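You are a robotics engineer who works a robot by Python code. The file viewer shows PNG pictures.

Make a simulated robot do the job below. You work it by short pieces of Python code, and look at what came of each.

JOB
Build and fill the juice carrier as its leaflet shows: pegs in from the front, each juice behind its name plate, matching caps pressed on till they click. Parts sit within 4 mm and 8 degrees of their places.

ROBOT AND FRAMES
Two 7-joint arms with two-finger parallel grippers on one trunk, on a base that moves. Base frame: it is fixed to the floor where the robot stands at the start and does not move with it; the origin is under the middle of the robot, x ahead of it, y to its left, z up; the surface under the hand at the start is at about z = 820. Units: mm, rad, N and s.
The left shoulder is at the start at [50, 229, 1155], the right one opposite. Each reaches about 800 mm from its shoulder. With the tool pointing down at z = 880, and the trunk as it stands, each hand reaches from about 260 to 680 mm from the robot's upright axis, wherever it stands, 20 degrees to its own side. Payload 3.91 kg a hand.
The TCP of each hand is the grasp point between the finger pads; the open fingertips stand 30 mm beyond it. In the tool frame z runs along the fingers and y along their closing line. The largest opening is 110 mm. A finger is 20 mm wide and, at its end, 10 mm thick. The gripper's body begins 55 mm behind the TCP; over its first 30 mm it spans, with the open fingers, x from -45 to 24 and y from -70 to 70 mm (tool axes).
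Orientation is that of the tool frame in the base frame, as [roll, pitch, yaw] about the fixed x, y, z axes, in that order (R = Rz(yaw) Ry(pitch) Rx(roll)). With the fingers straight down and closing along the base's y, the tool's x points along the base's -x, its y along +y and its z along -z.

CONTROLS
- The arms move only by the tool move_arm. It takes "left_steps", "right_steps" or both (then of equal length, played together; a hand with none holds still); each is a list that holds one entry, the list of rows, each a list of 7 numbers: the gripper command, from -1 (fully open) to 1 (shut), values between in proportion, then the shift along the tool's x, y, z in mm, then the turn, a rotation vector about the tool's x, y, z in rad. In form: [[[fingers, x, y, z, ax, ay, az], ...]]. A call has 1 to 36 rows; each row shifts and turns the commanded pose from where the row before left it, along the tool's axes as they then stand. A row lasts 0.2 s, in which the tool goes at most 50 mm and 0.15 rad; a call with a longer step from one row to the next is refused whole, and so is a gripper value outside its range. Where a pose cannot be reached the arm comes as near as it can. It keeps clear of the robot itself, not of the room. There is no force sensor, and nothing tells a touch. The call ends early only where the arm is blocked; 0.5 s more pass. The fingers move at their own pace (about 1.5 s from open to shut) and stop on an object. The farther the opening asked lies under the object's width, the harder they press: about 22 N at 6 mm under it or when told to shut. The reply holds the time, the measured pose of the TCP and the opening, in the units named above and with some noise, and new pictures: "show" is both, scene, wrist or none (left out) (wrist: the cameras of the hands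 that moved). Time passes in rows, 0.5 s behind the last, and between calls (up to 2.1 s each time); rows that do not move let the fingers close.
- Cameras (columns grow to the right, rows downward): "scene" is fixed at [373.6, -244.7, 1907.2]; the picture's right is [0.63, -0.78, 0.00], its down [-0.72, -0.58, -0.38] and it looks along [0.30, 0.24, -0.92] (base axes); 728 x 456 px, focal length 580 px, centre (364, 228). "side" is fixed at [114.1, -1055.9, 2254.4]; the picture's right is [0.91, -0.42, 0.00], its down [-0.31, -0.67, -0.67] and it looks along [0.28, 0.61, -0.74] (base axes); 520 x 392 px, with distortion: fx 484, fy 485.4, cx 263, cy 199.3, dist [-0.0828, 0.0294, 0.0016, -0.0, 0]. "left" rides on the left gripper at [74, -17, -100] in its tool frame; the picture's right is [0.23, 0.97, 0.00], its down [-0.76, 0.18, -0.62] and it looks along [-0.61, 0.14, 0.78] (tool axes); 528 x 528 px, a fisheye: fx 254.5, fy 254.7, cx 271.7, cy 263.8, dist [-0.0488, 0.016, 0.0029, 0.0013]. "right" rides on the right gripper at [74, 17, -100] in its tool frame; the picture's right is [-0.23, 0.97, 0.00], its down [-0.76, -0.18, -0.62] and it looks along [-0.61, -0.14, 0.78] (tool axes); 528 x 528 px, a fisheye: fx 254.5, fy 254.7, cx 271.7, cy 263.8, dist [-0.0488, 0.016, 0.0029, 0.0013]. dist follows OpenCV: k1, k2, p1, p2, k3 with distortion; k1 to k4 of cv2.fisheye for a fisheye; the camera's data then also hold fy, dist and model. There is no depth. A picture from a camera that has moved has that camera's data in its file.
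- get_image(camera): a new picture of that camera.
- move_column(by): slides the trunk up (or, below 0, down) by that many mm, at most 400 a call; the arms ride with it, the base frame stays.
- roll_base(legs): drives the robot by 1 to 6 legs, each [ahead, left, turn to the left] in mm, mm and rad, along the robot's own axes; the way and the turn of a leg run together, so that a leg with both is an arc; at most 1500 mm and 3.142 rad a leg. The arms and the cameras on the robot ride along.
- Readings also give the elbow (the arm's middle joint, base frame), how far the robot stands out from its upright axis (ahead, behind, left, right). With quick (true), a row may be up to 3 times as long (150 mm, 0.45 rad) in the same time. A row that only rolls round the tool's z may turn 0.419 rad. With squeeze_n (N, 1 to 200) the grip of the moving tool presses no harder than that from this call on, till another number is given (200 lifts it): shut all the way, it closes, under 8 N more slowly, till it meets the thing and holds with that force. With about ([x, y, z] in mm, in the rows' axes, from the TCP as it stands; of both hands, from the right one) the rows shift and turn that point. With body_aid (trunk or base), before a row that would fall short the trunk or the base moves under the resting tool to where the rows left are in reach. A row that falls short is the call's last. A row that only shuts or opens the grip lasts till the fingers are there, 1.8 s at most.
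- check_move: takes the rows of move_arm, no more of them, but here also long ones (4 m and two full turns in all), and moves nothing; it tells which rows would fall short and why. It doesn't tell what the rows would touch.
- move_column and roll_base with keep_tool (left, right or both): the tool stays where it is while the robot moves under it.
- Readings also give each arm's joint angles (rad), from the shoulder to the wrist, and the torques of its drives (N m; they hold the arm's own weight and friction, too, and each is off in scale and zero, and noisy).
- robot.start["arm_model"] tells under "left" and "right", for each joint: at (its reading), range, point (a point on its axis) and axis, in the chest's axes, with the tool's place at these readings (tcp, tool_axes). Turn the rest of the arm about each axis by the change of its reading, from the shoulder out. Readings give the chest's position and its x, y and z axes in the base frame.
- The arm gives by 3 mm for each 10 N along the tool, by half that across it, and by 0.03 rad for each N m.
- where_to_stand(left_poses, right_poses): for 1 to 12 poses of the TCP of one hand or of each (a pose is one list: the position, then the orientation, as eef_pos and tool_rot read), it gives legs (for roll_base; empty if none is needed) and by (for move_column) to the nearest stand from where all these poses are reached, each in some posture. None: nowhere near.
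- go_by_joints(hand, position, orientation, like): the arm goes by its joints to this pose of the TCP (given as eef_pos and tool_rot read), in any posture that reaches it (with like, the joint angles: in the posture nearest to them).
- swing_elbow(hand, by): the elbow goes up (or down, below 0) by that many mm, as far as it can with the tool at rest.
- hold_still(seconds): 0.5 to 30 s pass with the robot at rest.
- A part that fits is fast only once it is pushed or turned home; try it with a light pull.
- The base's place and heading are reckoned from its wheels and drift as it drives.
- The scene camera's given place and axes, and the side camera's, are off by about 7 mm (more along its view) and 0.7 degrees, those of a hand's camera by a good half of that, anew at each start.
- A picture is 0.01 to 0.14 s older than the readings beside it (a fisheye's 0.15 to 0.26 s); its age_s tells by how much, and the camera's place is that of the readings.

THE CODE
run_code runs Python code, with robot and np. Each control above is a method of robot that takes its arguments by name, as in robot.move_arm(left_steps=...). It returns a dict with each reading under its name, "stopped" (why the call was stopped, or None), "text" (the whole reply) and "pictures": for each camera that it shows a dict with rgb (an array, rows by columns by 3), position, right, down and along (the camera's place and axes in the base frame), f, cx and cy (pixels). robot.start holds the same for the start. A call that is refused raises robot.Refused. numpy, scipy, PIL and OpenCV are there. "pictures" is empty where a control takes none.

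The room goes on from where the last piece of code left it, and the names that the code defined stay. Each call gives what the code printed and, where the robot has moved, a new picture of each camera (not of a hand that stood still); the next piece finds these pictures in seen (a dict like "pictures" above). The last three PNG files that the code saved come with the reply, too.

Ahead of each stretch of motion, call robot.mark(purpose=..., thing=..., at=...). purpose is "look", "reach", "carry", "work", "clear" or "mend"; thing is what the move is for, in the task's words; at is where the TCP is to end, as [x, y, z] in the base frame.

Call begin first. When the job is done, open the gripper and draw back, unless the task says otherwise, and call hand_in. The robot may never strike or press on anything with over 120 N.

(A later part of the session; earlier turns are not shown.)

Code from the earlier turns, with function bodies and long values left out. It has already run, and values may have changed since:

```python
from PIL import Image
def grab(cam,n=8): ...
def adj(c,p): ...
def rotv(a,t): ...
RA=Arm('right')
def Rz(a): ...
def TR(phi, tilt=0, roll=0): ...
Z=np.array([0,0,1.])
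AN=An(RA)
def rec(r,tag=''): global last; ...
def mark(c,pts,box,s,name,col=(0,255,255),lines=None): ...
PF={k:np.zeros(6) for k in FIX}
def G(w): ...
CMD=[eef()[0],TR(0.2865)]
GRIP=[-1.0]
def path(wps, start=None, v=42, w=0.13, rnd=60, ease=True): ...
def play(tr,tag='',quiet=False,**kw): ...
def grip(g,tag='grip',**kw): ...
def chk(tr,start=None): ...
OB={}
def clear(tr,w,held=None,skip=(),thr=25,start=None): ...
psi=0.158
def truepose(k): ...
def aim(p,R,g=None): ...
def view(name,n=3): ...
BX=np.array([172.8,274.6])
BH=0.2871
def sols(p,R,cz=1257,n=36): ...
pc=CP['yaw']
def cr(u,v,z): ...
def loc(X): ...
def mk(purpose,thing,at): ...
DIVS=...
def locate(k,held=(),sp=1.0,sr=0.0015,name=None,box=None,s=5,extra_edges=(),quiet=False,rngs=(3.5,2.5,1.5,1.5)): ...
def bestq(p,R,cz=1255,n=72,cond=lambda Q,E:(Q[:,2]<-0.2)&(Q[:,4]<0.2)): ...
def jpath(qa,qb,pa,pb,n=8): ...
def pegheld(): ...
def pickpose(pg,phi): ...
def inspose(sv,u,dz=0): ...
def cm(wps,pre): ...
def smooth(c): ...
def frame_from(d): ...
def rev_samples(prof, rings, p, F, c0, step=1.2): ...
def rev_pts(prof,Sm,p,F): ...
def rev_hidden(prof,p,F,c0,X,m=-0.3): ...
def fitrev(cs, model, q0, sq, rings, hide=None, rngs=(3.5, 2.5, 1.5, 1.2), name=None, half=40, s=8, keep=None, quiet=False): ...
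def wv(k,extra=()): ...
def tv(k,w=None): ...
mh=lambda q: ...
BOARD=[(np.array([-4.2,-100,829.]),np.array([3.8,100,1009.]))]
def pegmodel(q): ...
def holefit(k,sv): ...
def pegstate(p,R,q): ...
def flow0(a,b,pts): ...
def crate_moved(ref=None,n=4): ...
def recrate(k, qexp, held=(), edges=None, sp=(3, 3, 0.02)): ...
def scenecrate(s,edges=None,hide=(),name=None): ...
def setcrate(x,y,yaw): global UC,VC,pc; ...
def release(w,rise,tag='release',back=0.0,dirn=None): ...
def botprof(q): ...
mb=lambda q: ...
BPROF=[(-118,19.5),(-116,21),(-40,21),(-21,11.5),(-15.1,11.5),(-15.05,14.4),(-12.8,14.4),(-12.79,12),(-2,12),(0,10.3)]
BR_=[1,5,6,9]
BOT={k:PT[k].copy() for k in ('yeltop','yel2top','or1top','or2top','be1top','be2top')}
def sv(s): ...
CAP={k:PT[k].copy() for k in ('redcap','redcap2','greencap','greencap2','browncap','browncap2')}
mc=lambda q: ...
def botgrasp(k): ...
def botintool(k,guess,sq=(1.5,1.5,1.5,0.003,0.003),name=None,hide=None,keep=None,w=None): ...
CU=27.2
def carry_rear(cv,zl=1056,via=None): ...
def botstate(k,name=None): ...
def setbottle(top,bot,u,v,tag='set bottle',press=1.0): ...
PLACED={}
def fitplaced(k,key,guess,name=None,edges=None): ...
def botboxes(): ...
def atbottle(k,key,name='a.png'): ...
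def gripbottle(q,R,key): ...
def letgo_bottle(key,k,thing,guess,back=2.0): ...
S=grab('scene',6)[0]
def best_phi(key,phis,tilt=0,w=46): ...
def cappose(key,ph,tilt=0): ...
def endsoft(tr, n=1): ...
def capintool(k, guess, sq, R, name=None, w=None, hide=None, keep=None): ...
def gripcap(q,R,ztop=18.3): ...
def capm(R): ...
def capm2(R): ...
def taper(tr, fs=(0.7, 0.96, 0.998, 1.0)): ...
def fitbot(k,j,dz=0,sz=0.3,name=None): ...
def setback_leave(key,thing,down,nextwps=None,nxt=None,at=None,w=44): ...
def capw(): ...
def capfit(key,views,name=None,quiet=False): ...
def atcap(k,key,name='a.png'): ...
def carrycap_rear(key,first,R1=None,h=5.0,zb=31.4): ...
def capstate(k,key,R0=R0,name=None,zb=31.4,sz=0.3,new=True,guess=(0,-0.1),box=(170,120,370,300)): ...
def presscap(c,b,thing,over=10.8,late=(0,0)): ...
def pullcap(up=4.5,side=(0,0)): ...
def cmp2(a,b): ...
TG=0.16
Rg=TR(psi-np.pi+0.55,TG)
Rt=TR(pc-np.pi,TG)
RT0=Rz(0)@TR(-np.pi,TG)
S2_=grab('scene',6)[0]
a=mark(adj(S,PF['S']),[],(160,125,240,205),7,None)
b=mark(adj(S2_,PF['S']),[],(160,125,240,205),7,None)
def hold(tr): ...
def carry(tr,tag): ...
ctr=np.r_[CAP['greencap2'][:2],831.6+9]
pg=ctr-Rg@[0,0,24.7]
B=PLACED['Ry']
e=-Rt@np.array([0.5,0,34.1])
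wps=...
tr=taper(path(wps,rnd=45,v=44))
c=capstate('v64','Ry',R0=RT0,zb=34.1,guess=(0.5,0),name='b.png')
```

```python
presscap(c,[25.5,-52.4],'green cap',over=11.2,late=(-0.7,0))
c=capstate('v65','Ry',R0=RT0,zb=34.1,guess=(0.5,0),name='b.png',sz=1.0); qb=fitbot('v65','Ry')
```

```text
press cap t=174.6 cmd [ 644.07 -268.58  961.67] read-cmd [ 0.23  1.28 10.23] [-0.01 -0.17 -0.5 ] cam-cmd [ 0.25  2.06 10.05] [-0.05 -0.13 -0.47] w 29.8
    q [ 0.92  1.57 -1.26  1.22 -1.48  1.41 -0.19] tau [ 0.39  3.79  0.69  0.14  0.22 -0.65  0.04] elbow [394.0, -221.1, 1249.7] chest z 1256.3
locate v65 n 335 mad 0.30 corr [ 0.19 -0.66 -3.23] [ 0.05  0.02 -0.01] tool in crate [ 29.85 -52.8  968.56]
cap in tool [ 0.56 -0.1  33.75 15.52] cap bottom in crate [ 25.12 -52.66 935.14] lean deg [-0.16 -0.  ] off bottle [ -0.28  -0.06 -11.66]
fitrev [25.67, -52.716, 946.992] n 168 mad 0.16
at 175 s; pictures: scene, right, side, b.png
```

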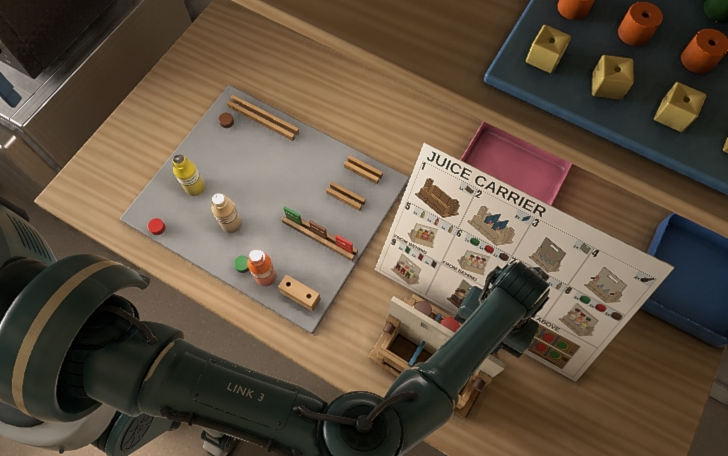

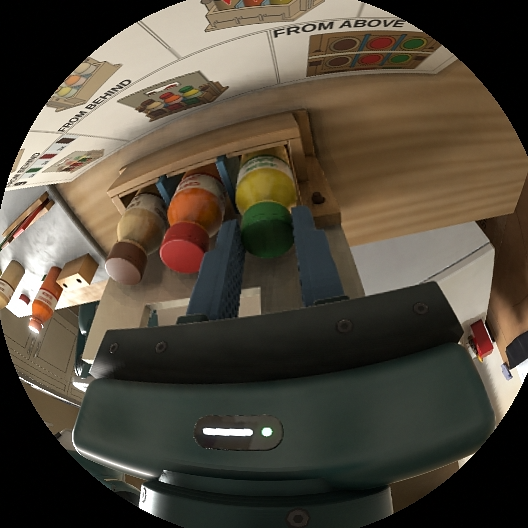

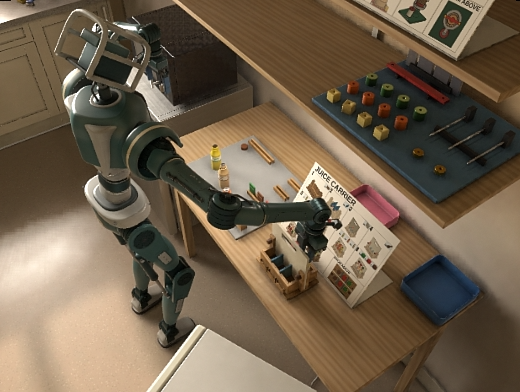

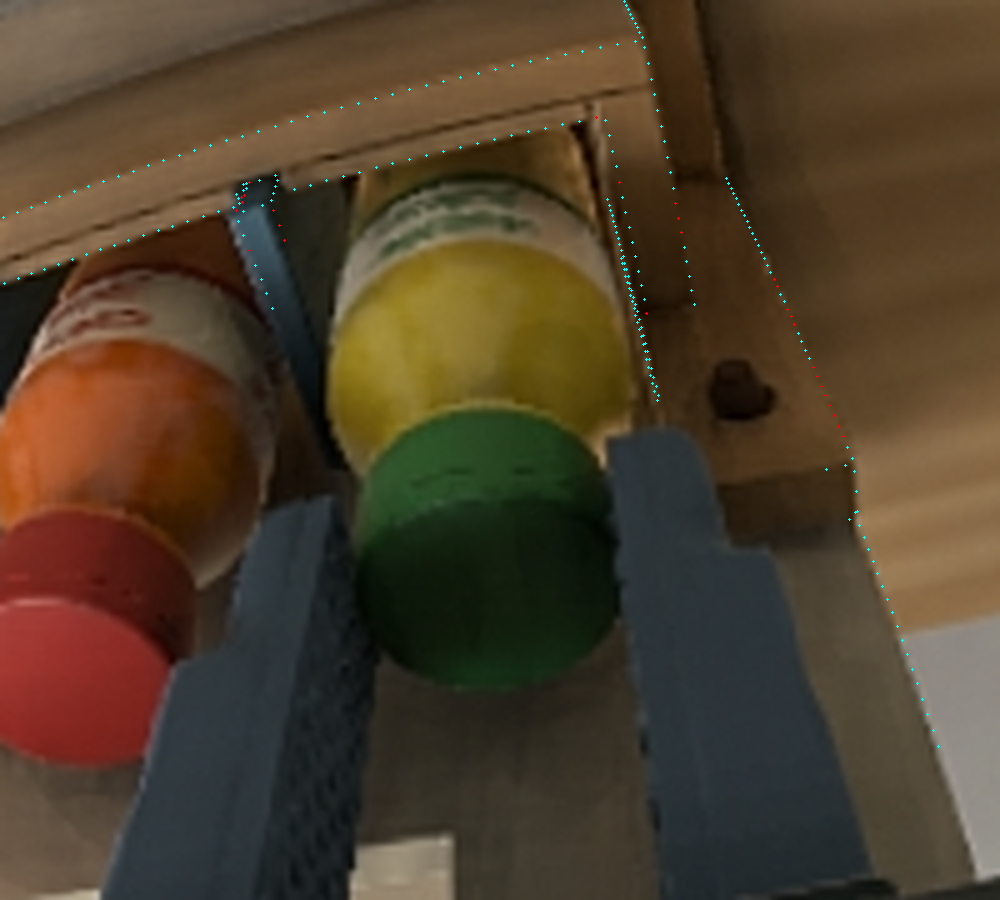

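```python
pullcap(side=(2.2,0))
c=capstate('v66','Ry',R0=RT0,zb=34.0,guess=(0.5,0),sz=0.5); cmp2('v65','v66')
print(RA.rng)
for cv in (52.6,-0.3,-52.9):
    for dphi in (-0.28,0,0.28):
        for tilt in (0,):
            print('cell',cv,'dphi',dphi,'tilt',tilt); sols(cr(-27.2,cv,968),TR(pc+dphi,tilt),1255,24)
```

```text
1031.2 ]
cell 52.6 dphi 0.28 tilt 0
    [ 2.11  1.99 -2.24  1.9  -1.82  1.49  3.02] m -0.02 [ 283.11 -234.13 1187.54]
    [ 2.45  2.13 -2.37  1.9  -1.97  1.69  2.95] m 0.05 [ 279.44 -214.82 1129.07]
    [ 2.69  2.28 -2.41  1.9  -2.14  1.88  2.85] m 0.12 [ 286.47 -184.63 1075.75]
    [ 2.89  2.44 -2.4   1.9  -2.35  2.05  2.7 ] m -0.05 [ 303.71 -145.6  1031.2 ]
    [-0.74  2.55 -0.78  1.9   0.5   0.39  1.63] m 0.02 [ 509.16  -58.04 1429.28]
    [-0.56  2.39 -0.74  1.9  -0.21  0.35  2.23] m 0.17 [ 470.67 -106.12 1432.66]
    [-0.35  2.24 -0.73  1.9  -0.8   0.46  2.71] m 0.29 [ 429.84 -150.72 1420.49]
    [-0.09  2.09 -0.79  1.9  -1.15  0.64  2.94] m 0.06 [ 389.45 -188.8  1393.6 ]
    [ 0.29  1.95 -0.97  1.9  -1.37  0.85  3.04] m -0.04 [ 352.26 -217.77 1353.82]
    [ 0.88  1.87 -1.38  1.9  -1.54  1.06  3.07] m -0.07 [ 320.8  -235.66 1303.88]
    [ 1.59  1.88 -1.9   1.9  -1.68  1.28  3.06] m -0.06 [ 297.21 -241.24 1247.16]
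    [-0.74  2.55 -0.78  1.9  -2.64 -0.39 -1.51] m 0.02 [ 509.16  -58.04 1429.28]
    [-0.56  2.39 -0.74  1.9   2.93 -0.35 -0.91] m -0.07 [ 470.67 -106.12 1432.66]
    [-0.35  2.24 -0.73  1.9   2.34 -0.46 -0.43] m 0.33 [ 429.84 -150.72 1420.49]
    [-0.7   1.01  0.77  1.9  -1.97  1.69  2.95] m 0.05 [ 279.44 -214.82 1129.07]
    [-0.45  0.86  0.73  1.9  -2.14  1.88  2.85] m 0.12 [ 286.47 -184.63 1075.75]
    [-0.26  0.7   0.75  1.9  -2.35  2.05  2.7 ] m -0.05 [ 303.71 -145.6  1031.2 ]
cell -0.3 dphi -0.28 tilt 0
    [ 2.17  2.   -2.22  1.73 -1.82  1.51 -2.89] m 0.12 [ 282.09 -232.29 1179.79]
    [ 2.48  2.13 -2.33  1.73 -1.99  1.71 -2.95] m 0.05 [ 282.98 -213.43 1125.85]
    [ 2.72  2.27 -2.35  1.73 -2.18  1.88 -3.05] m -0.05 [ 294.48 -185.56 1077.3 ]
    [ 2.93  2.4  -2.32  1.73 -2.4   2.03  3.08] m -0.08 [ 315.8  -150.6  1037.44]
    [-0.89  2.55 -0.89  1.73  0.77  0.58  1.93] m 0.02 [ 531.87  -51.83 1400.75]
    [-0.71  2.42 -0.83  1.73  0.31  0.48  2.28] m 0.14 [ 495.82  -93.53 1415.85]
    [-0.51  2.29 -0.8   1.73 -0.26  0.47  2.72] m 0.28 [ 455.88 -134.4  1416.58]
    [-0.27  2.15 -0.81  1.73 -0.73  0.57  3.08] m -0.08 [ 414.76 -171.65 1402.87]
    [ 0.03  2.02 -0.9   1.73 -1.07  0.73 -2.99] m 0.01 [ 375.28 -202.75 1375.67]
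    [ 0.46  1.91 -1.13  1.73 -1.31  0.91 -2.89] m 0.11 [ 340.12 -225.58 1336.83]
    [ 1.08  1.87 -1.54  1.73 -1.49  1.11 -2.85] m 0.15 [ 311.67 -238.58 1289.  ]
    [ 1.71  1.9  -1.97  1.73 -1.66  1.32 -2.85] m 0.15 [ 291.88 -240.87 1235.44]
    [-0.71  2.42 -0.83  1.73 -2.83 -0.48 -0.86] m 0.03 [ 495.82  -93.53 1415.85]
    [-0.51  2.29 -0.8   1.73  2.89 -0.47 -0.42] m -0.02 [ 455.88 -134.4  1416.58]
    [-0.42  0.87  0.8   1.73 -2.18  1.88 -3.05] m -0.05 [ 294.48 -185.56 1077.3 ]
cell -0.3 dphi 0 tilt 0
    [ 2.48  2.13 -2.33  1.73 -1.99  1.71  3.05] m -0.05 [ 282.96 -213.43 1125.85]
    [ 2.72  2.27 -2.35  1.73 -2.18  1.88  2.95] m 0.05 [ 294.46 -185.56 1077.3 ]
    [ 2.93  2.4  -2.32  1.73 -2.4   2.03  2.8 ] m -0.03 [ 315.78 -150.6  1037.44]
    [-0.89  2.55 -0.89  1.73  0.77  0.58  1.65] m 0.02 [ 531.87  -51.83 1400.76]
    [-0.71  2.42 -0.83  1.73  0.31  0.48  2.  ] m 0.14 [ 495.82  -93.53 1415.86]
    [-0.51  2.29 -0.8   1.73 -0.26  0.47  2.44] m 0.28 [ 455.87 -134.4  1416.58]
    [-0.27  2.15 -0.81  1.73 -0.73  0.57  2.8 ] m 0.20 [ 414.75 -171.65 1402.88]
    [ 0.03  2.02 -0.9   1.73 -1.07  0.73  3.01] m -0.01 [ 375.27 -202.75 1375.68]
    [-0.71  2.42 -0.83  1.73 -2.83 -0.48 -1.14] m 0.03 [ 495.82  -93.53 1415.86]
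    [-0.51  2.29 -0.8   1.73  2.89 -0.47 -0.7 ] m -0.02 [ 455.87 -134.4  1416.58]
    [-0.42  0.87  0.8   1.73 -2.18  1.88  2.95] m 0.05 [ 294.46 -185.56 1077.3 ]
cell -0.3 dphi 0.28 tilt 0
    [ 2.17  2.   -2.22  1.73 -1.82  1.51  2.84] m 0.16 [ 282.05 -232.29 1179.79]
    [ 2.48  2.13 -2.33  1.73 -1.99  1.71  2.77] m 0.23 [ 282.94 -213.43 1125.85]
    [ 2.72  2.27 -2.35  1.73 -2.18  1.88  2.67] m 0.13 [ 294.44 -185.56 1077.29]
    [ 2.93  2.4  -2.32  1.73 -2.4   2.03  2.52] m -0.03 [ 315.76 -150.59 1037.43]
    [-0.89  2.55 -0.89  1.73  0.77  0.58  1.37] m 0.02 [ 531.86  -51.84 1400.76]
    [-0.71  2.42 -0.83  1.73  0.31  0.48  1.72] m 0.14 [ 495.81  -93.53 1415.86]
    [-0.51  2.29 -0.8   1.73 -0.26  0.47  2.16] m 0.28 [ 455.86 -134.4  1416.59]
    [-0.27  2.15 -0.81  1.73 -0.73  0.57  2.52] m 0.42 [ 414.74 -171.65 1402.88]
    [ 0.03  2.02 -0.9   1.73 -1.07  0.73  2.73] m 0.27 [ 375.25 -202.76 1375.68]
    [ 0.46  1.91 -1.13  1.73 -1.31  0.91  2.83] m 0.17 [ 340.08 -225.59 1336.84]
    [ 1.08  1.87 -1.54  1.73 -1.49  1.11  2.87] m 0.13 [ 311.63 -238.59 1289.01]
    [ 1.71  1.9  -1.97  1.73 -1.66  1.32  2.87] m 0.13 [ 291.84 -240.87 1235.44]
    [-0.71  2.42 -0.83  1.73 -2.83 -0.48 -1.42] m 0.03 [ 495.81  -93.53 1415.86]
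    [-0.51  2.29 -0.8   1.73  2.89 -0.47 -0.98] m -0.02 [ 455.86 -134.4  1416.59]
    [-0.42  0.87  0.8   1.73 -2.18  1.88  2.67] m 0.13 [ 294.44 -185.56 1077.29]
cell -52.9 dphi -0.28 tilt 0
    [ 2.25  1.99 -2.24  1.53 -1.83  1.53 -3.06] m -0.06 [ 291.19 -230.99 1174.88]
    [ 2.78  2.23 -2.31  1.53 -2.23  1.86  3.06] m -0.05 [ 309.58 -189.1  1083.92]
    [ 2.99  2.35 -2.27  1.53 -2.46  1.99  2.92] m -0.02 [ 332.7  -158.96 1049.38]
    [-1.07  2.52 -0.98  1.53  0.94  0.79  1.83] m 0.05 [ 549.61  -55.8  1360.92]
    [-0.89  2.41 -0.9   1.53  0.61  0.66  2.03] m 0.15 [ 519.09  -89.45 1384.84]
    [-0.69  2.3  -0.85  1.53  0.18  0.59  2.32] m 0.27 [ 483.26 -124.32 1396.53]
    [-0.48  2.18 -0.83  1.53 -0.28  0.6   2.65] m 0.35 [ 444.56 -158.04 1395.17]
    [-0.22  2.06 -0.85  1.53 -0.68  0.68  2.92] m 0.08 [ 405.63 -188.31 1380.86]
    [ 0.11  1.95 -0.97  1.53 -1.    0.82  3.1 ] m -0.10 [ 369.12 -213.06 1354.57]
    [ 0.6   1.87 -1.24  1.53 -1.25  0.99 -3.08] m -0.08 [ 337.52 -230.61 1318.11]
    [ 1.24  1.84 -1.66  1.53 -1.46  1.17 -3.04] m -0.04 [ 312.98 -239.76 1273.94]
    [ 1.83  1.89 -2.04  1.53 -1.65  1.35 -3.03] m -0.03 [ 297.18 -239.89 1225.09]
cell -52.9 dphi 0 tilt 0
    [ 2.25  1.99 -2.24  1.53 -1.83  1.53  2.94] m 0.06 [ 291.17 -230.99 1174.88]
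    [ 2.55  2.11 -2.31  1.53 -2.02  1.7   2.87] m 0.13 [ 295.4  -213.67 1126.73]
    [ 2.78  2.23 -2.31  1.53 -2.23  1.86  2.78] m 0.15 [ 309.56 -189.1  1083.92]
    [ 2.98  2.35 -2.27  1.53 -2.46  1.99  2.64] m -0.02 [ 332.69 -158.96 1049.37]
    [-1.07  2.52 -0.98  1.53  0.94  0.79  1.55] m 0.05 [ 549.61  -55.8  1360.92]
    [-0.89  2.41 -0.9   1.53  0.61  0.66  1.75] m 0.15 [ 519.09  -89.45 1384.85]
    [-0.69  2.3  -0.85  1.53  0.18  0.59  2.04] m 0.27 [ 483.25 -124.33 1396.53]
    [-0.48  2.18 -0.83  1.53 -0.28  0.6   2.37] m 0.39 [ 444.55 -158.05 1395.18]
    [-0.22  2.06 -0.85  1.53 -0.68  0.68  2.64] m 0.36 [ 405.62 -188.31 1380.87]
    [ 0.11  1.95 -0.97  1.53 -1.    0.82  2.82] m 0.18 [ 369.11 -213.06 1354.58]
    [ 0.6   1.87 -1.24  1.53 -1.25  0.99  2.92] m 0.08 [ 337.51 -230.61 1318.11]
    [ 1.24  1.84 -1.66  1.53 -1.46  1.17  2.97] m 0.04 [ 312.97 -239.77 1273.95]
    [ 1.83  1.89 -2.04  1.53 -1.65  1.35  2.97] m 0.03 [ 297.16 -239.89 1225.09]
cell -52.9 dphi 0.28 tilt 0
    [ 2.25  1.99 -2.24  1.53 -1.83  1.53  2.66] m 0.33 [ 291.15 -230.99 1174.88]
    [ 2.55  2.11 -2.31  1.53 -2.02  1.7   2.59] m 0.26 [ 295.38 -213.67 1126.72]
    [ 2.78  2.23 -2.31  1.53 -2.23  1.86  2.5 ] m 0.15 [ 309.54 -189.1  1083.91]
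    [ 2.98  2.35 -2.27  1.53 -2.46  1.99  2.36] m -0.02 [ 332.67 -158.96 1049.37]
    [-1.07  2.52 -0.98  1.53  0.94  0.79  1.27] m 0.05 [ 549.6   -55.8  1360.93]
    [-0.89  2.41 -0.9   1.53  0.61  0.66  1.47] m 0.15 [ 519.08  -89.45 1384.86]
    [-0.69  2.3  -0.85  1.53  0.18  0.59  1.76] m 0.27 [ 483.25 -124.33 1396.54]
    [-0.48  2.18 -0.83  1.53 -0.28  0.6   2.09] m 0.39 [ 444.54 -158.05 1395.18]
    [-0.22  2.06 -0.85  1.53 -0.68  0.68  2.36] m 0.51 [ 405.61 -188.32 1380.87]
    [ 0.11  1.95 -0.97  1.53 -1.    0.82  2.54] m 0.46 [ 369.09 -213.07 1354.59]
    [ 0.6   1.87 -1.24  1.53 -1.25  0.99  2.64] m 0.36 [ 337.49 -230.62 1318.12]
    [ 1.24  1.84 -1.66  1.53 -1.46  1.17  2.69] m 0.32 [ 312.95 -239.77 1273.95]
    [ 1.83  1.89 -2.04  1.53 -1.65  1.35  2.69] m 0.31 [ 297.14 -239.9  1225.09]
at 176 s; pictures: scene, right, side, a.png
```

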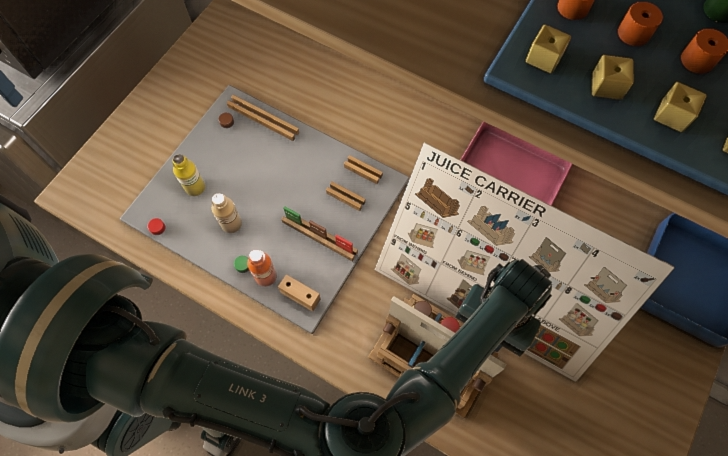

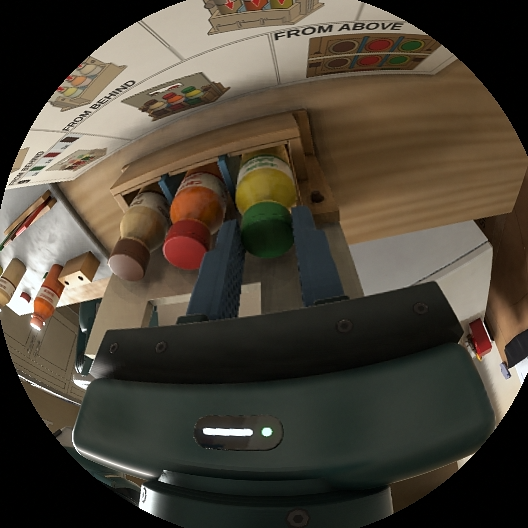

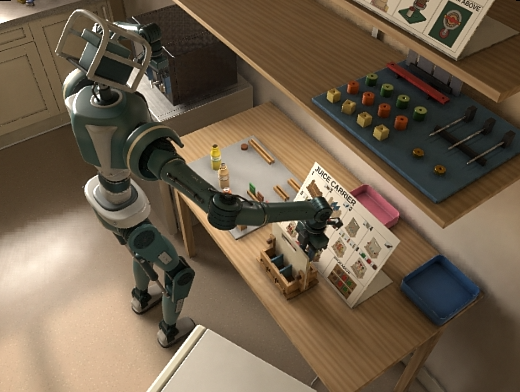

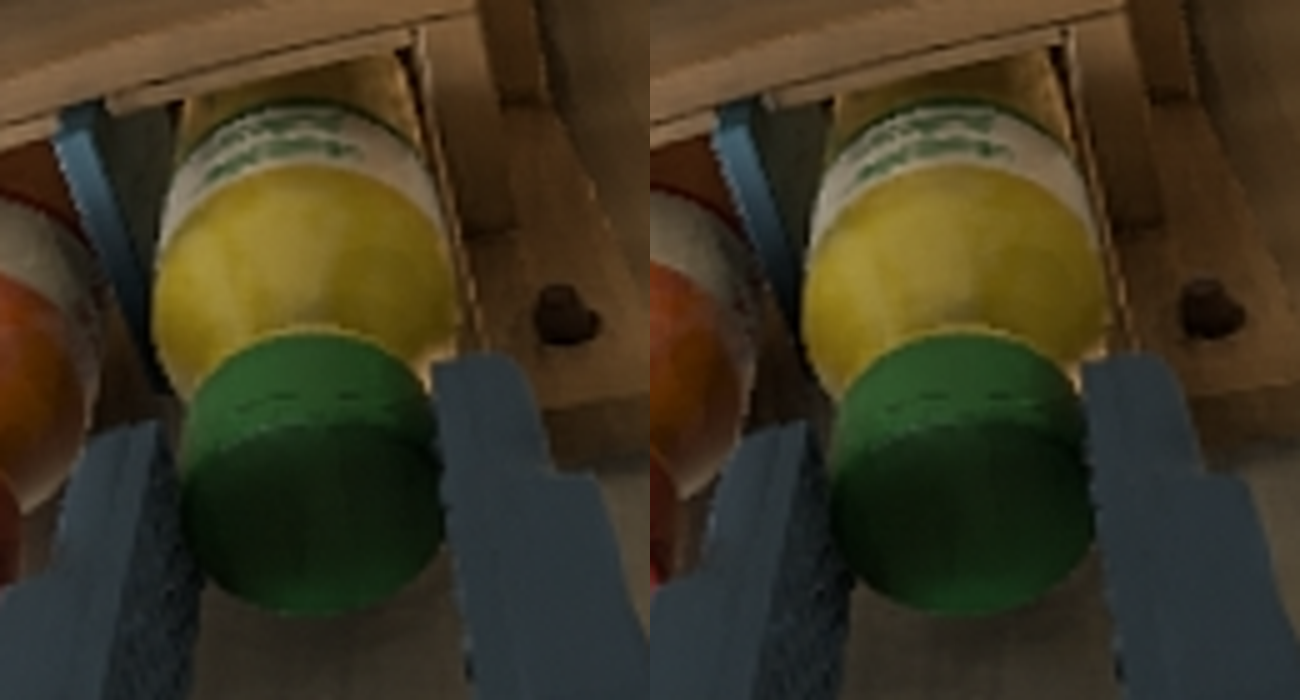

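```python
print('cap bottom',c, 'range',np.round(RA.rng,2).tolist())
def q7scan(tip,R,cz=1255,sh=(0,0),zr=(1130,1330)):
    p=np.array(tip)-30*R[:,2]-np.r_[sh,0]
    Q,E=AN.all(Rz(-BH)@(p-[BX[0],BX[1],cz]),Rz(-BH)@R,72)
    if not len(Q): return 'none'
    E=E@Rz(BH).T+[BX[0],BX[1],cz]; ok=(Q[:,2]<-0.5)&(Q[:,4]<-0.3)&(Q[:,5]>0)&(E[:,2]>zr[0])&(E[:,2]<zr[1])&(E[:,1]<BX[1]-200)
    if not ok.any(): return 'none'
    q7=Q[ok,6]; q7=np.where(q7>0.5,q7-2*np.pi,q7); i=q7.argmax()
    return 'q7 %.2f..%.2f q6 %.2f q5 %.2f ez %d'%(q7.min(),q7.max(),Q[ok][i,5],Q[ok][i,4],E[ok][i,2])
for sh in [(0,0),(0,-100)]:
  for name,u,z in [('cell',-27.2,937),('pocket',-65,881)]:
    for tilt in (0,0.25,0.5):
        print(sh,name,tilt,[q7scan(cr(u,cv,z),TR(pc,tilt),sh=sh) for cv in (52.6,-0.3,-52.9)])
```

```text
cap bottom [ 26.6  -52.71 939.45] range [[-1.15, 2.97], [-0.4, 2.57], [-2.57, 2.57], [0.03, 2.51], [-2.86, 2.86], [-2.01, 2.01], [-3.0, 3.0]]
(0, 0) cell 0 ['q7 -3.03..-2.93 q6 1.13 q5 -1.59 ez 1285', 'q7 -3.21..-3.13 q6 1.18 q5 -1.55 ez 1271', 'q7 -3.38..-3.31 q6 1.29 q5 -1.59 ez 1241']
(0, 0) cell 0.25 ['q7 -3.09..-2.90 q6 0.75 q5 -1.66 ez 1314', 'q7 -3.25..-3.15 q6 0.88 q5 -1.59 ez 1279', 'q7 -3.45..-3.37 q6 1.00 q5 -1.55 ez 1245']
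(0, 0) cell 0.5 ['q7 -3.15..-2.78 q6 0.39 q5 -1.90 ez 1324', 'q7 -3.36..-3.23 q6 0.53 q5 -1.58 ez 1285', 'q7 -3.74..-3.49 q6 0.82 q5 -1.57 ez 1212']
(0, 0) pocket 0 ['q7 -3.07..-2.89 q6 0.79 q5 -1.59 ez 1312', 'q7 -3.23..-3.13 q6 0.93 q5 -1.56 ez 1279', 'q7 -3.44..-3.33 q6 1.06 q5 -1.55 ez 1246']
(0, 0) pocket 0.25 ['q7 -3.15..-2.77 q6 0.46 q5 -1.82 ez 1325', 'q7 -3.32..-3.16 q6 0.61 q5 -1.60 ez 1291', 'q7 -3.58..-3.42 q6 0.83 q5 -1.56 ez 1239']
(0, 0) pocket 0.5 ['q7 -3.27..-2.20 q6 0.19 q5 -2.54 ez 1319', 'q7 -3.44..-3.28 q6 0.24 q5 -1.55 ez 1297', 'q7 -4.16..-3.61 q6 0.71 q5 -1.57 ez 1195']
(0, -100) cell 0 ['q7 -2.69..-2.54 q6 0.98 q5 -1.61 ez 1324', 'q7 -2.88..-2.76 q6 1.02 q5 -1.56 ez 1312', 'q7 -3.04..-2.96 q6 1.14 q5 -1.57 ez 1281']
(0, -100) cell 0.25 ['q7 -2.72..-2.37 q6 0.78 q5 -1.95 ez 1321', 'q7 -2.90..-2.65 q6 0.72 q5 -1.79 ez 1325', 'q7 -3.10..-2.92 q6 0.69 q5 -1.60 ez 1327']
(0, -100) cell 0.5 ['q7 -2.75..-2.04 q6 0.58 q5 -2.49 ez 1319', 'q7 -2.96..-2.40 q6 0.47 q5 -2.21 ez 1321', 'q7 -3.16..-2.82 q6 0.41 q5 -1.84 ez 1318']
(0, -100) pocket 0 ['q7 -2.68..-2.41 q6 0.79 q5 -1.80 ez 1316', 'q7 -2.89..-2.67 q6 0.75 q5 -1.66 ez 1320', 'q7 -3.06..-2.93 q6 0.82 q5 -1.56 ez 1306']
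(0, -100) pocket 0.25 ['q7 -2.74..-2.10 q6 0.60 q5 -2.30 ez 1318', 'q7 -2.94..-2.44 q6 0.52 q5 -2.06 ez 1321', 'q7 -3.13..-2.82 q6 0.48 q5 -1.76 ez 1319']
(0, -100) pocket 0.5 ['q7 -2.79..-1.50 q6 0.52 q5 -3.09 ez 1315', 'q7 -3.05..-1.55 q6 0.32 q5 -3.07 ez 1329', 'q7 -3.23..-2.05 q6 0.16 q5 -2.62 ez 1325']
at 176 s; pictures: none, as the robot has not moved
```

```python
TF=-0.35; Rf=TR(pc-np.pi,TF); RF0=TR(-np.pi,TF); DEPF=9.5
def tcp_for(X,R,h):
    # X: point on the part's axis, h above the fingertip centre; the axis runs through the tool point (0,0,26)
    a=np.array([0,0,26.]); tip=np.array([0,0,30.]); dz=(R@(tip-a))[2]
    return np.array(X,float)-(h-dz)*Z-R@a+ (0)*Z if False else np.array(X,float)-(h+dz)*Z-R@a
BOT['yeltop'][:2]=[568.6,363.8]; PLACED['Ry'][:2]=[27.1,-52.7]
Ry_=TR(psi-np.pi+1.2,TF); pg=tcp_for(np.r_[BOT['yeltop'][:2],949.6],Ry_,DEPF); print(pg,pg+30*Ry_[:,2],Ry_.T@(np.r_[BOT['yeltop'][:2],949.6]-pg))
BP=np.array([1.0,1.4,-0.3]); st=(CMD[0]+27*Z,CMD[1])
wps=[(cr(37,-30,1012),Rt,G(44)),(cr(38,165,1014),TR(pc-np.pi+0.1,0.08),G(44)),(np.r_[600,200,1025],TR(psi-np.pi+0.75,-0.22),G(40)),aim(pg+[3,-6,45],Ry_),aim(pg,Ry_)]
tr=taper(path(wps,start=st,rnd=40,v=45)); clear(tr,40,thr=30,start=st); chk(tr,st)
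for cv in (52.6,-0.3,-52.9):
    p=tcp_for(cr(-27.2,cv,946.8),Rf,DEPF); clear([(p,Rf,1)],40,thr=40,start=(p,Rf)); print(bestq(p,Rf)[:3])
print(bestq(pg,Ry_))
for key,dp in [('or1top',1.3),('be1top',1.2)]:
    R=TR(psi-np.pi+dp,TF); print(key,bestq(tcp_for(BOT[key],R,DEPF),R))
```

```text
[566.72 355.09 968.28] [568.89 365.14 940.1 ] [ 1.97  0.   20.61]
rows 20 near: {'fing/board': (14.9, 0), 'fing/Ry': (27.3, 0), 'fing/Ro': (23.4, 0), 'fing/Rb': (28.6, 2), 'fing/yeltop': (5.3, 18)}
check: every row is in reach
rows 1 near: {'fing/postL': (10.3, 0), 'fing/board': (12.4, 0), 'fing/Ro': (33.6, 0), 'fing/Rb': (32.5, 0), 'body/board': (32.8, 0)}
(np.float64(0.4484577955741522), array([ 0.26,  2.1 , -1.21,  2.06, -1.59,  0.23,  0.35]), array([ 336.07, -204.33, 1393.55]))
rows 1 near: {'fing/board': (12.4, 0), 'fing/Ry': (33.6, 0), 'fing/Ro': (32.6, 0), 'fing/Rb': (33.5, 0), 'body/board': (32.8, 0)}
(np.float64(0.5213889738240662), array([ 0.89,  2.04, -1.59,  1.89, -1.42,  0.53, -0.06]), array([ 274.32, -231.43, 1332.83]))
rows 1 near: {'fing/postR': (10.3, 0), 'fing/board': (12.4, 0), 'fing/Ry': (32.3, 0), 'fing/Ro': (34.2, 0), 'body/board': (32.8, 0)}
(np.float64(0.5518563197569661), array([ 0.88,  2.01, -1.6 ,  1.69, -1.15,  0.56, -0.38]), array([ 281.98, -232.96, 1327.49]))
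(np.float64(0.5167587446993325), array([ 1.36,  0.58, -1.71,  2.  , -1.97,  1.1 ,  0.42]), array([ 582.02,   -3.65, 1197.04]))
or1top (np.float64(0.09454334626962302), array([ 0.54,  1.51, -1.  ,  2.42, -1.87,  0.98, -0.27]), array([ 399.8 , -218.66, 1229.27]))
be1top (np.float64(0.2608094421828948), array([ 1.34,  0.99, -1.73,  2.25, -1.99,  1.05,  0.27]), array([ 529.68, -117.46, 1208.82]))
at 176 s; pictures: scene, side
```

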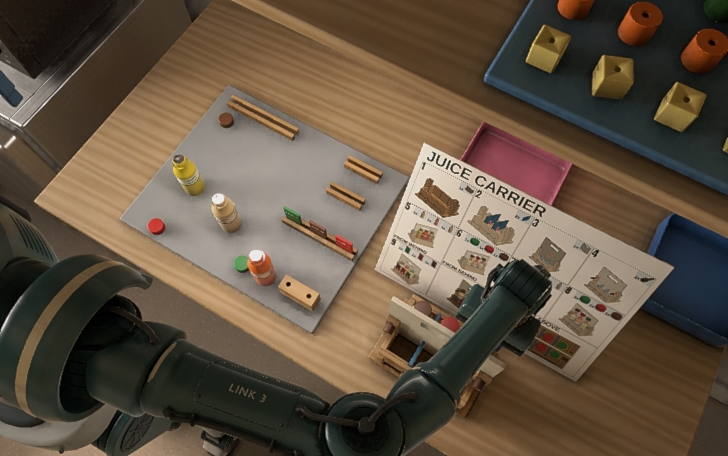

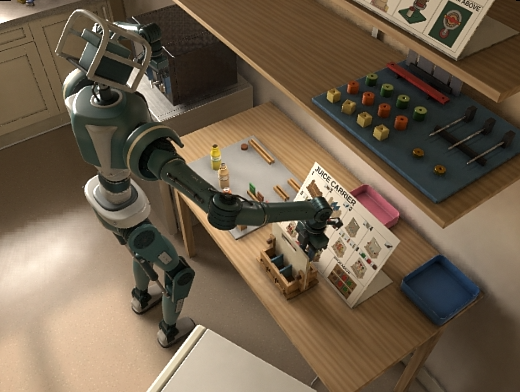

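```python
def botpts(R0_,h=DEPF):
    top=np.array([0,0,26.])+R0_.T@Z*(h+(R0_@np.array([0,0,4.]))[2]); ax=R0_.T@Z; e1=np.cross(ax,[0,1,0]); e2=np.cross(ax,e1); P=[]
    for z,r in [(-118,21),(-100,21),(-80,21),(-60,21),(-40,21),(-25,14),(-14,14.4),(0,11)]:
        for a in np.linspace(0,2*np.pi,16,endpoint=False): P.append(top+z*ax+r*(np.cos(a)*e1+np.sin(a)*e2))
    return top,np.array(P)
topT,heldBotF=botpts(RF0); print(topT)
def carry_front(cv,start,via):
    T=lambda u,v,z:(tcp_for(cr(u,v,z),Rf,DEPF),Rf)
    wps=via+[T(-50,150,1048),T(-42,cv+20,1046),aim(*T(-CU-5,cv,1030)),aim(*T(-CU-1.5,cv,1014))]
    return taper(path(wps,start=start,rnd=40,v=40))
VIA={}
def viaY(p,R): return [(p+[2,-2,45],R),(np.r_[625,300,1030],TR(psi-np.pi+1.1,TF)),(np.r_[612,110,1055],TR(psi-np.pi+0.7,TF))]
def viaO(p,R): return [(p+[2,-2,60],R),(np.r_[560,50,1055],TR(psi-np.pi+0.8,TF))]
def viaB(p,R): return [(p+[2,-2,60],R),(np.r_[585,110,1055],TR(psi-np.pi+0.8,TF))]
for key,dp,cv,via,skip in [('yeltop',1.2,-52.9,viaY,['yeltop']),('or1top',1.4,-0.3,viaO,['yeltop','or1top']),('be1top',1.2,52.6,viaB,['yeltop','or1top','be1top'])]:
    R=TR(psi-np.pi+dp,TF); p=tcp_for(BOT[key],R,DEPF); t2=carry_front(cv,(p,R),via(p,R))
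    print(key); clear(t2,22,held=heldBotF,thr=25,start=(p,R),skip=skip+['table']); chk(t2+[(tcp_for(cr(-CU,cv,946.8),Rf,DEPF),Rf,1)],(p,R))
```

```text
[ 1.97  0.   20.61]
yeltop
rows 24 near: {'held/be1top': (24.5, 5), 'held/plates': (16.3, 6), 'held/postL': (4.2, 16), 'held/board': (4.9, 23), 'held/postR': (0.8, 22), 'held/Ry': (12.2, 22), 'fing/board': (15.1, 23), 'held/divs': (8.4, 22), 'held/crate': (17.3, 22)}
check: every row is in reach
or1top
rows 22 near: {'held/pegs': (16.2, 1), 'held/postL': (3.9, 15), 'held/board': (4.9, 21), 'held/Ro': (14.5, 20), 'fing/board': (15.1, 21), 'held/divs': (7.3, 20), 'held/crate': (17.3, 20)}
check: every row is in reach
be1top
rows 19 near: {'held/postL': (-6.0, 14), 'held/board': (4.9, 18), 'held/Rb': (13.9, 18), 'fing/board': (15.1, 18), 'held/divs': (7.4, 18), 'held/crate': (17.3, 17)}
check: every row is in reach
at 176 s; pictures: scene, side
```

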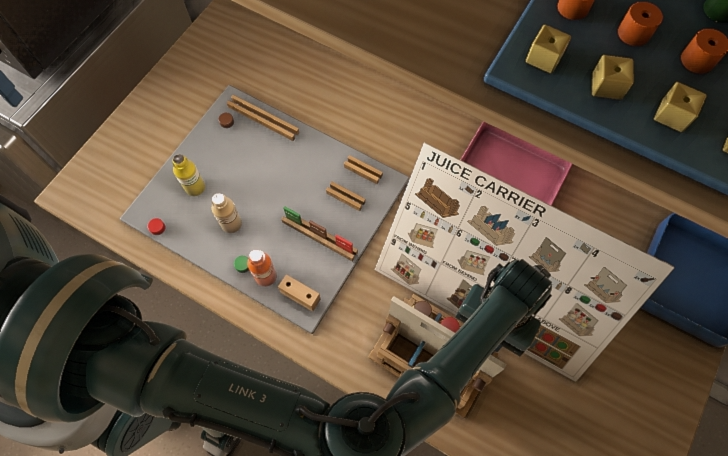

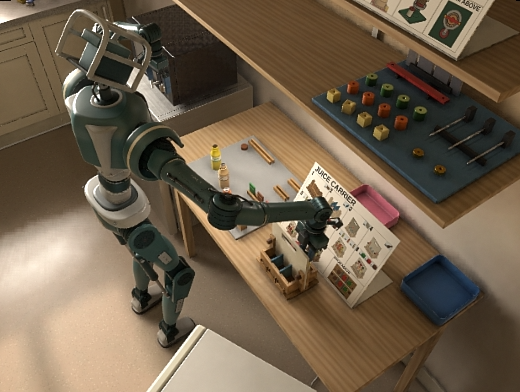

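```python
def carry_front(cv,start,via):
    T=lambda u,v,z:(tcp_for(cr(u,v,z),Rf,DEPF),Rf)
    wps=via+[T(-54,150,1060),T(-43,min(cv+16,56),1060),aim(*T(-CU-4,cv-0.0,1034)),aim(*T(-CU-1.5,cv,1014))]
    return taper(path(wps,start=start,rnd=30,v=40))
p1=CMD[0]-5.0*Z; d=-Rt[:,2]*0+Z
setback_leave('Ry','green cap',5.2)
mk('reach','apple juice bottle',pg)
play(taper(path(wps,rnd=40,v=45)),'to apple bottle')
def botintool(k,guess,sq=(1.5,1.5,1.5,0.003,0.003),name=None,hide=None,keep=None,w=None,F0=None):
    F0=RF0.T if F0 is None else F0
    m=lambda q:(BPROF,np.array(q[:3]),rotv([1,0,0],q[3])@rotv([0,1,0],q[4])@F0)
    q=fitrev([tv(k,w)],m,guess,sq,BR_,name=name,half=75,s=6,hide=hide,keep=keep); return q,m
def atbottle(k,key,name='a.png'):
    view(k); p,R=truepose(k); e=R.T@(np.r_[BOT[key][:2],949.6]-p)
    hide=[(BPROF,R.T@(BOT[j]-p),R.T) for j in BOT if j!=key and j in OB]
    q,m=botintool(k,np.r_[e,0,0],sq=(2,2,0.7,0.003,0.003),name=name,hide=hide,F0=R.T); print('expected',e,'wanted',topT); return q,R
q,R=atbottle('v67','yeltop')
```

```text
to apple bottle t=181.4 cmd [565.72 353.69 968.58] read-cmd [2.78 2.11 0.72] [ 0.13  0.06 -0.26] cam-cmd [ 0.81  1.65 -0.68] [ 0.15  0.08 -0.16] w 39.6
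    q [ 1.09  0.57 -1.39  2.   -2.08  1.32  0.31] tau [12.31  0.3   5.32  2.65  0.06 -0.38  0.01] elbow [560.9, -9.6, 1131.0] chest z 1252.2
fitrev [-0.243, -0.527, 21.077, 0.006, 0.002] n 334 mad 0.17
expected [ 0.96 -0.51 20.55] wanted [ 1.97  0.   20.61]
at 181 s; pictures: scene, right, side, a.png
```

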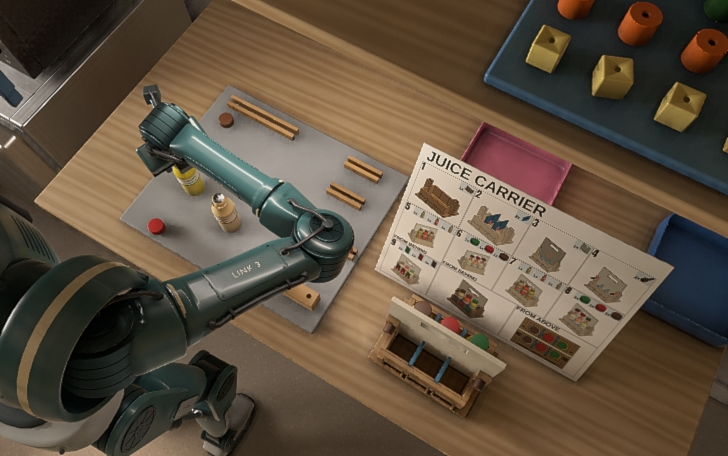

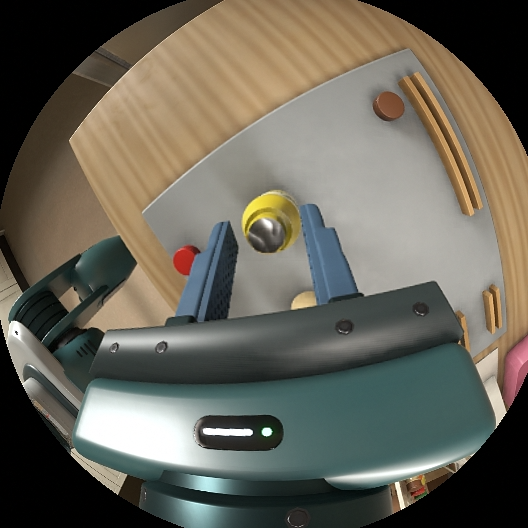

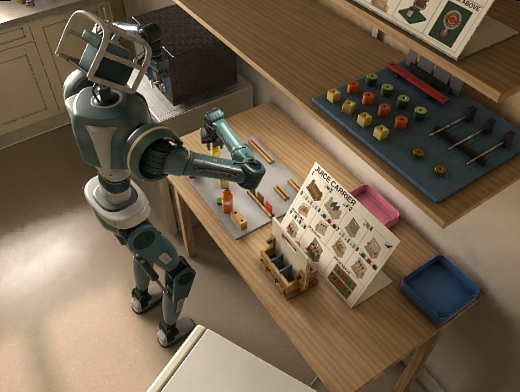

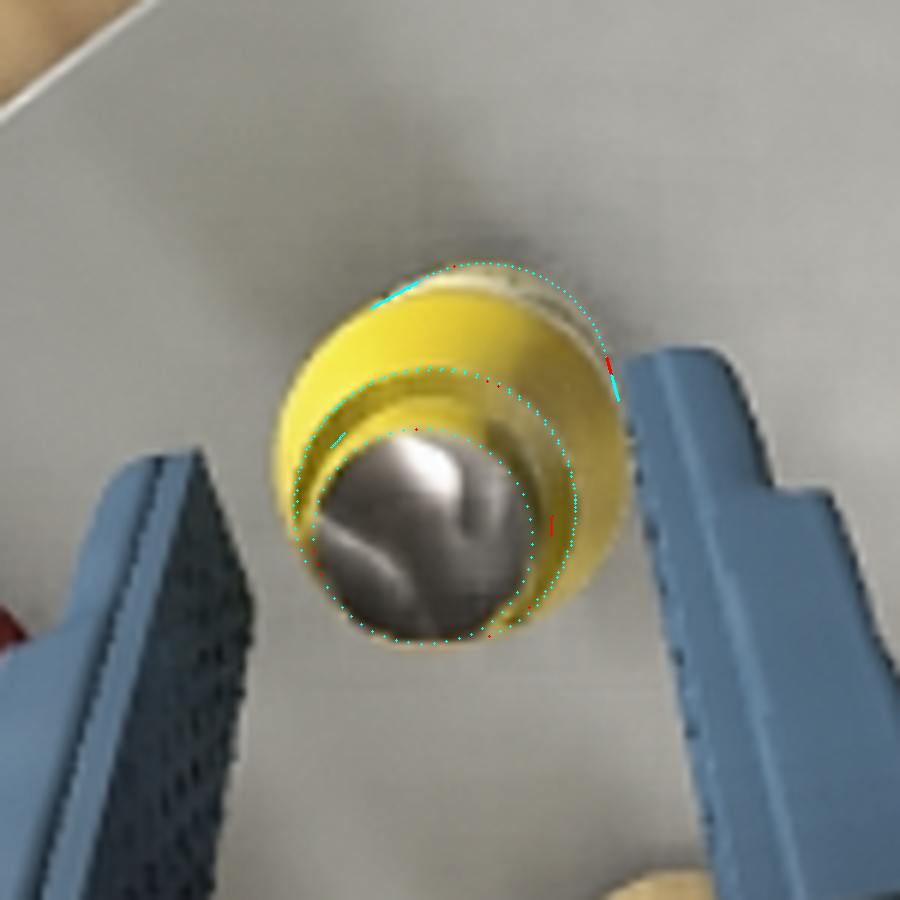

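```python
def gripbottle(q,R,key):
    d=np.array(q[:3])-topT+[0,0.1,0]; tgt=CMD[0]+R@d; mv=np.abs(d).max()>0.7
    play(([(tgt,CMD[1],GRIP[0])] if mv else [])+[(tgt if mv else CMD[0],CMD[1],1.0)],'grip bottle'); OB.pop(key)
gripbottle(q,R,'yeltop')
BP=np.array([0.8,1.0,-2.8])
tr=carry_front(-52.9,None,viaY(CMD[0],CMD[1])); clear(tr,22,held=heldBotF,thr=20,skip=['table']); chk(tr)
mk('carry','apple juice bottle',tcp_for(cr(-CU,-52.9,946.8),Rf,DEPF)); carry(tr,'carry apple')
BR_F=[1,2,5,6,9]
def botstateF(k,name=None,box=(130,90,410,330)):
    view(k); lo=heldBotF.min(0); 
    hB=[(P.min(0),P.max(0)) for P in [heldBotF[i*16:(i+2)*16] for i in range(7)]]
    p,R=locate(k,hB,extra_edges=DIVS+BOARD,name='b.png' if name else None,box=box,s=4.5)
    m=lambda q:(BPROF,np.array(q[:3]),rotv([1,0,0],q[3])@rotv([0,1,0],q[4])@RF0.T)
    q=fitrev([tv(k)],m,np.r_[topT,0,0],(1.5,0.5,0.5,0.02,0.02),BR_F,name=name,half=60,s=7); prof,a,F=m(q)
    top=loc(p+R@a); bot=loc(p+R@(a-118*F[:,2])); print('top',top,'bottom',bot); return top,bot
top,bot=botstateF('v68',name='a.png')
```

```text
grip bottle t=182.3 cmd [564.89 351.91 967.38] read-cmd [3.51 1.69 1.62] [ 0.24  0.03 -0.26] cam-cmd [1.67 1.82 1.24] [ 0.14  0.1  -0.18] w 21.7
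    q [ 1.09  0.58 -1.39  2.   -2.08  1.31  0.31] tau [11.89  0.42  5.06  2.16  0.14 -0.29 -0.02] elbow [560.5, -12.6, 1126.8] chest z 1252.2
rows 24 near: {'held/plates': (16.8, 6), 'held/postL': (17.0, 15), 'held/board': (4.6, 22), 'held/postR': (1.2, 21), 'held/Ry': (13.7, 22), 'fing/board': (15.0, 23), 'held/divs': (10.5, 22), 'held/crate': (19.8, 22)}
check: every row is in reach
carry apple t=187.2 cmd [ 577.11 -276.65 1035.48] read-cmd [ 1.09  2.45 -0.58] [ 0.08  0.07 -0.3 ] cam-cmd [-0.52  0.78 -1.13] [-0.05  0.02 -0.33] w 21.7
    q [ 1.19  2.13 -1.55  1.76 -1.33  0.9  -0.27] tau [-1.56  4.46  6.54 -0.99  0.22 -0.38  0.03] elbow [231.7, -231.3, 1307.6] chest z 1254.6
locate v68 n 520 mad 0.27 corr [ 0.27 -0.91 -1.79] [-0.01 -0.03 -0.01] tool in crate [ -37.71  -53.4  1032.93]
fitrev [2.596, 0.258, 20.672, 0.016, 0.025] n 263 mad 0.26
top [ -28.19  -53.71 1014.4 ] bottom [-25.34 -51.95 896.44]
at 187 s; pictures: scene, right, side, b.png, a.png
```

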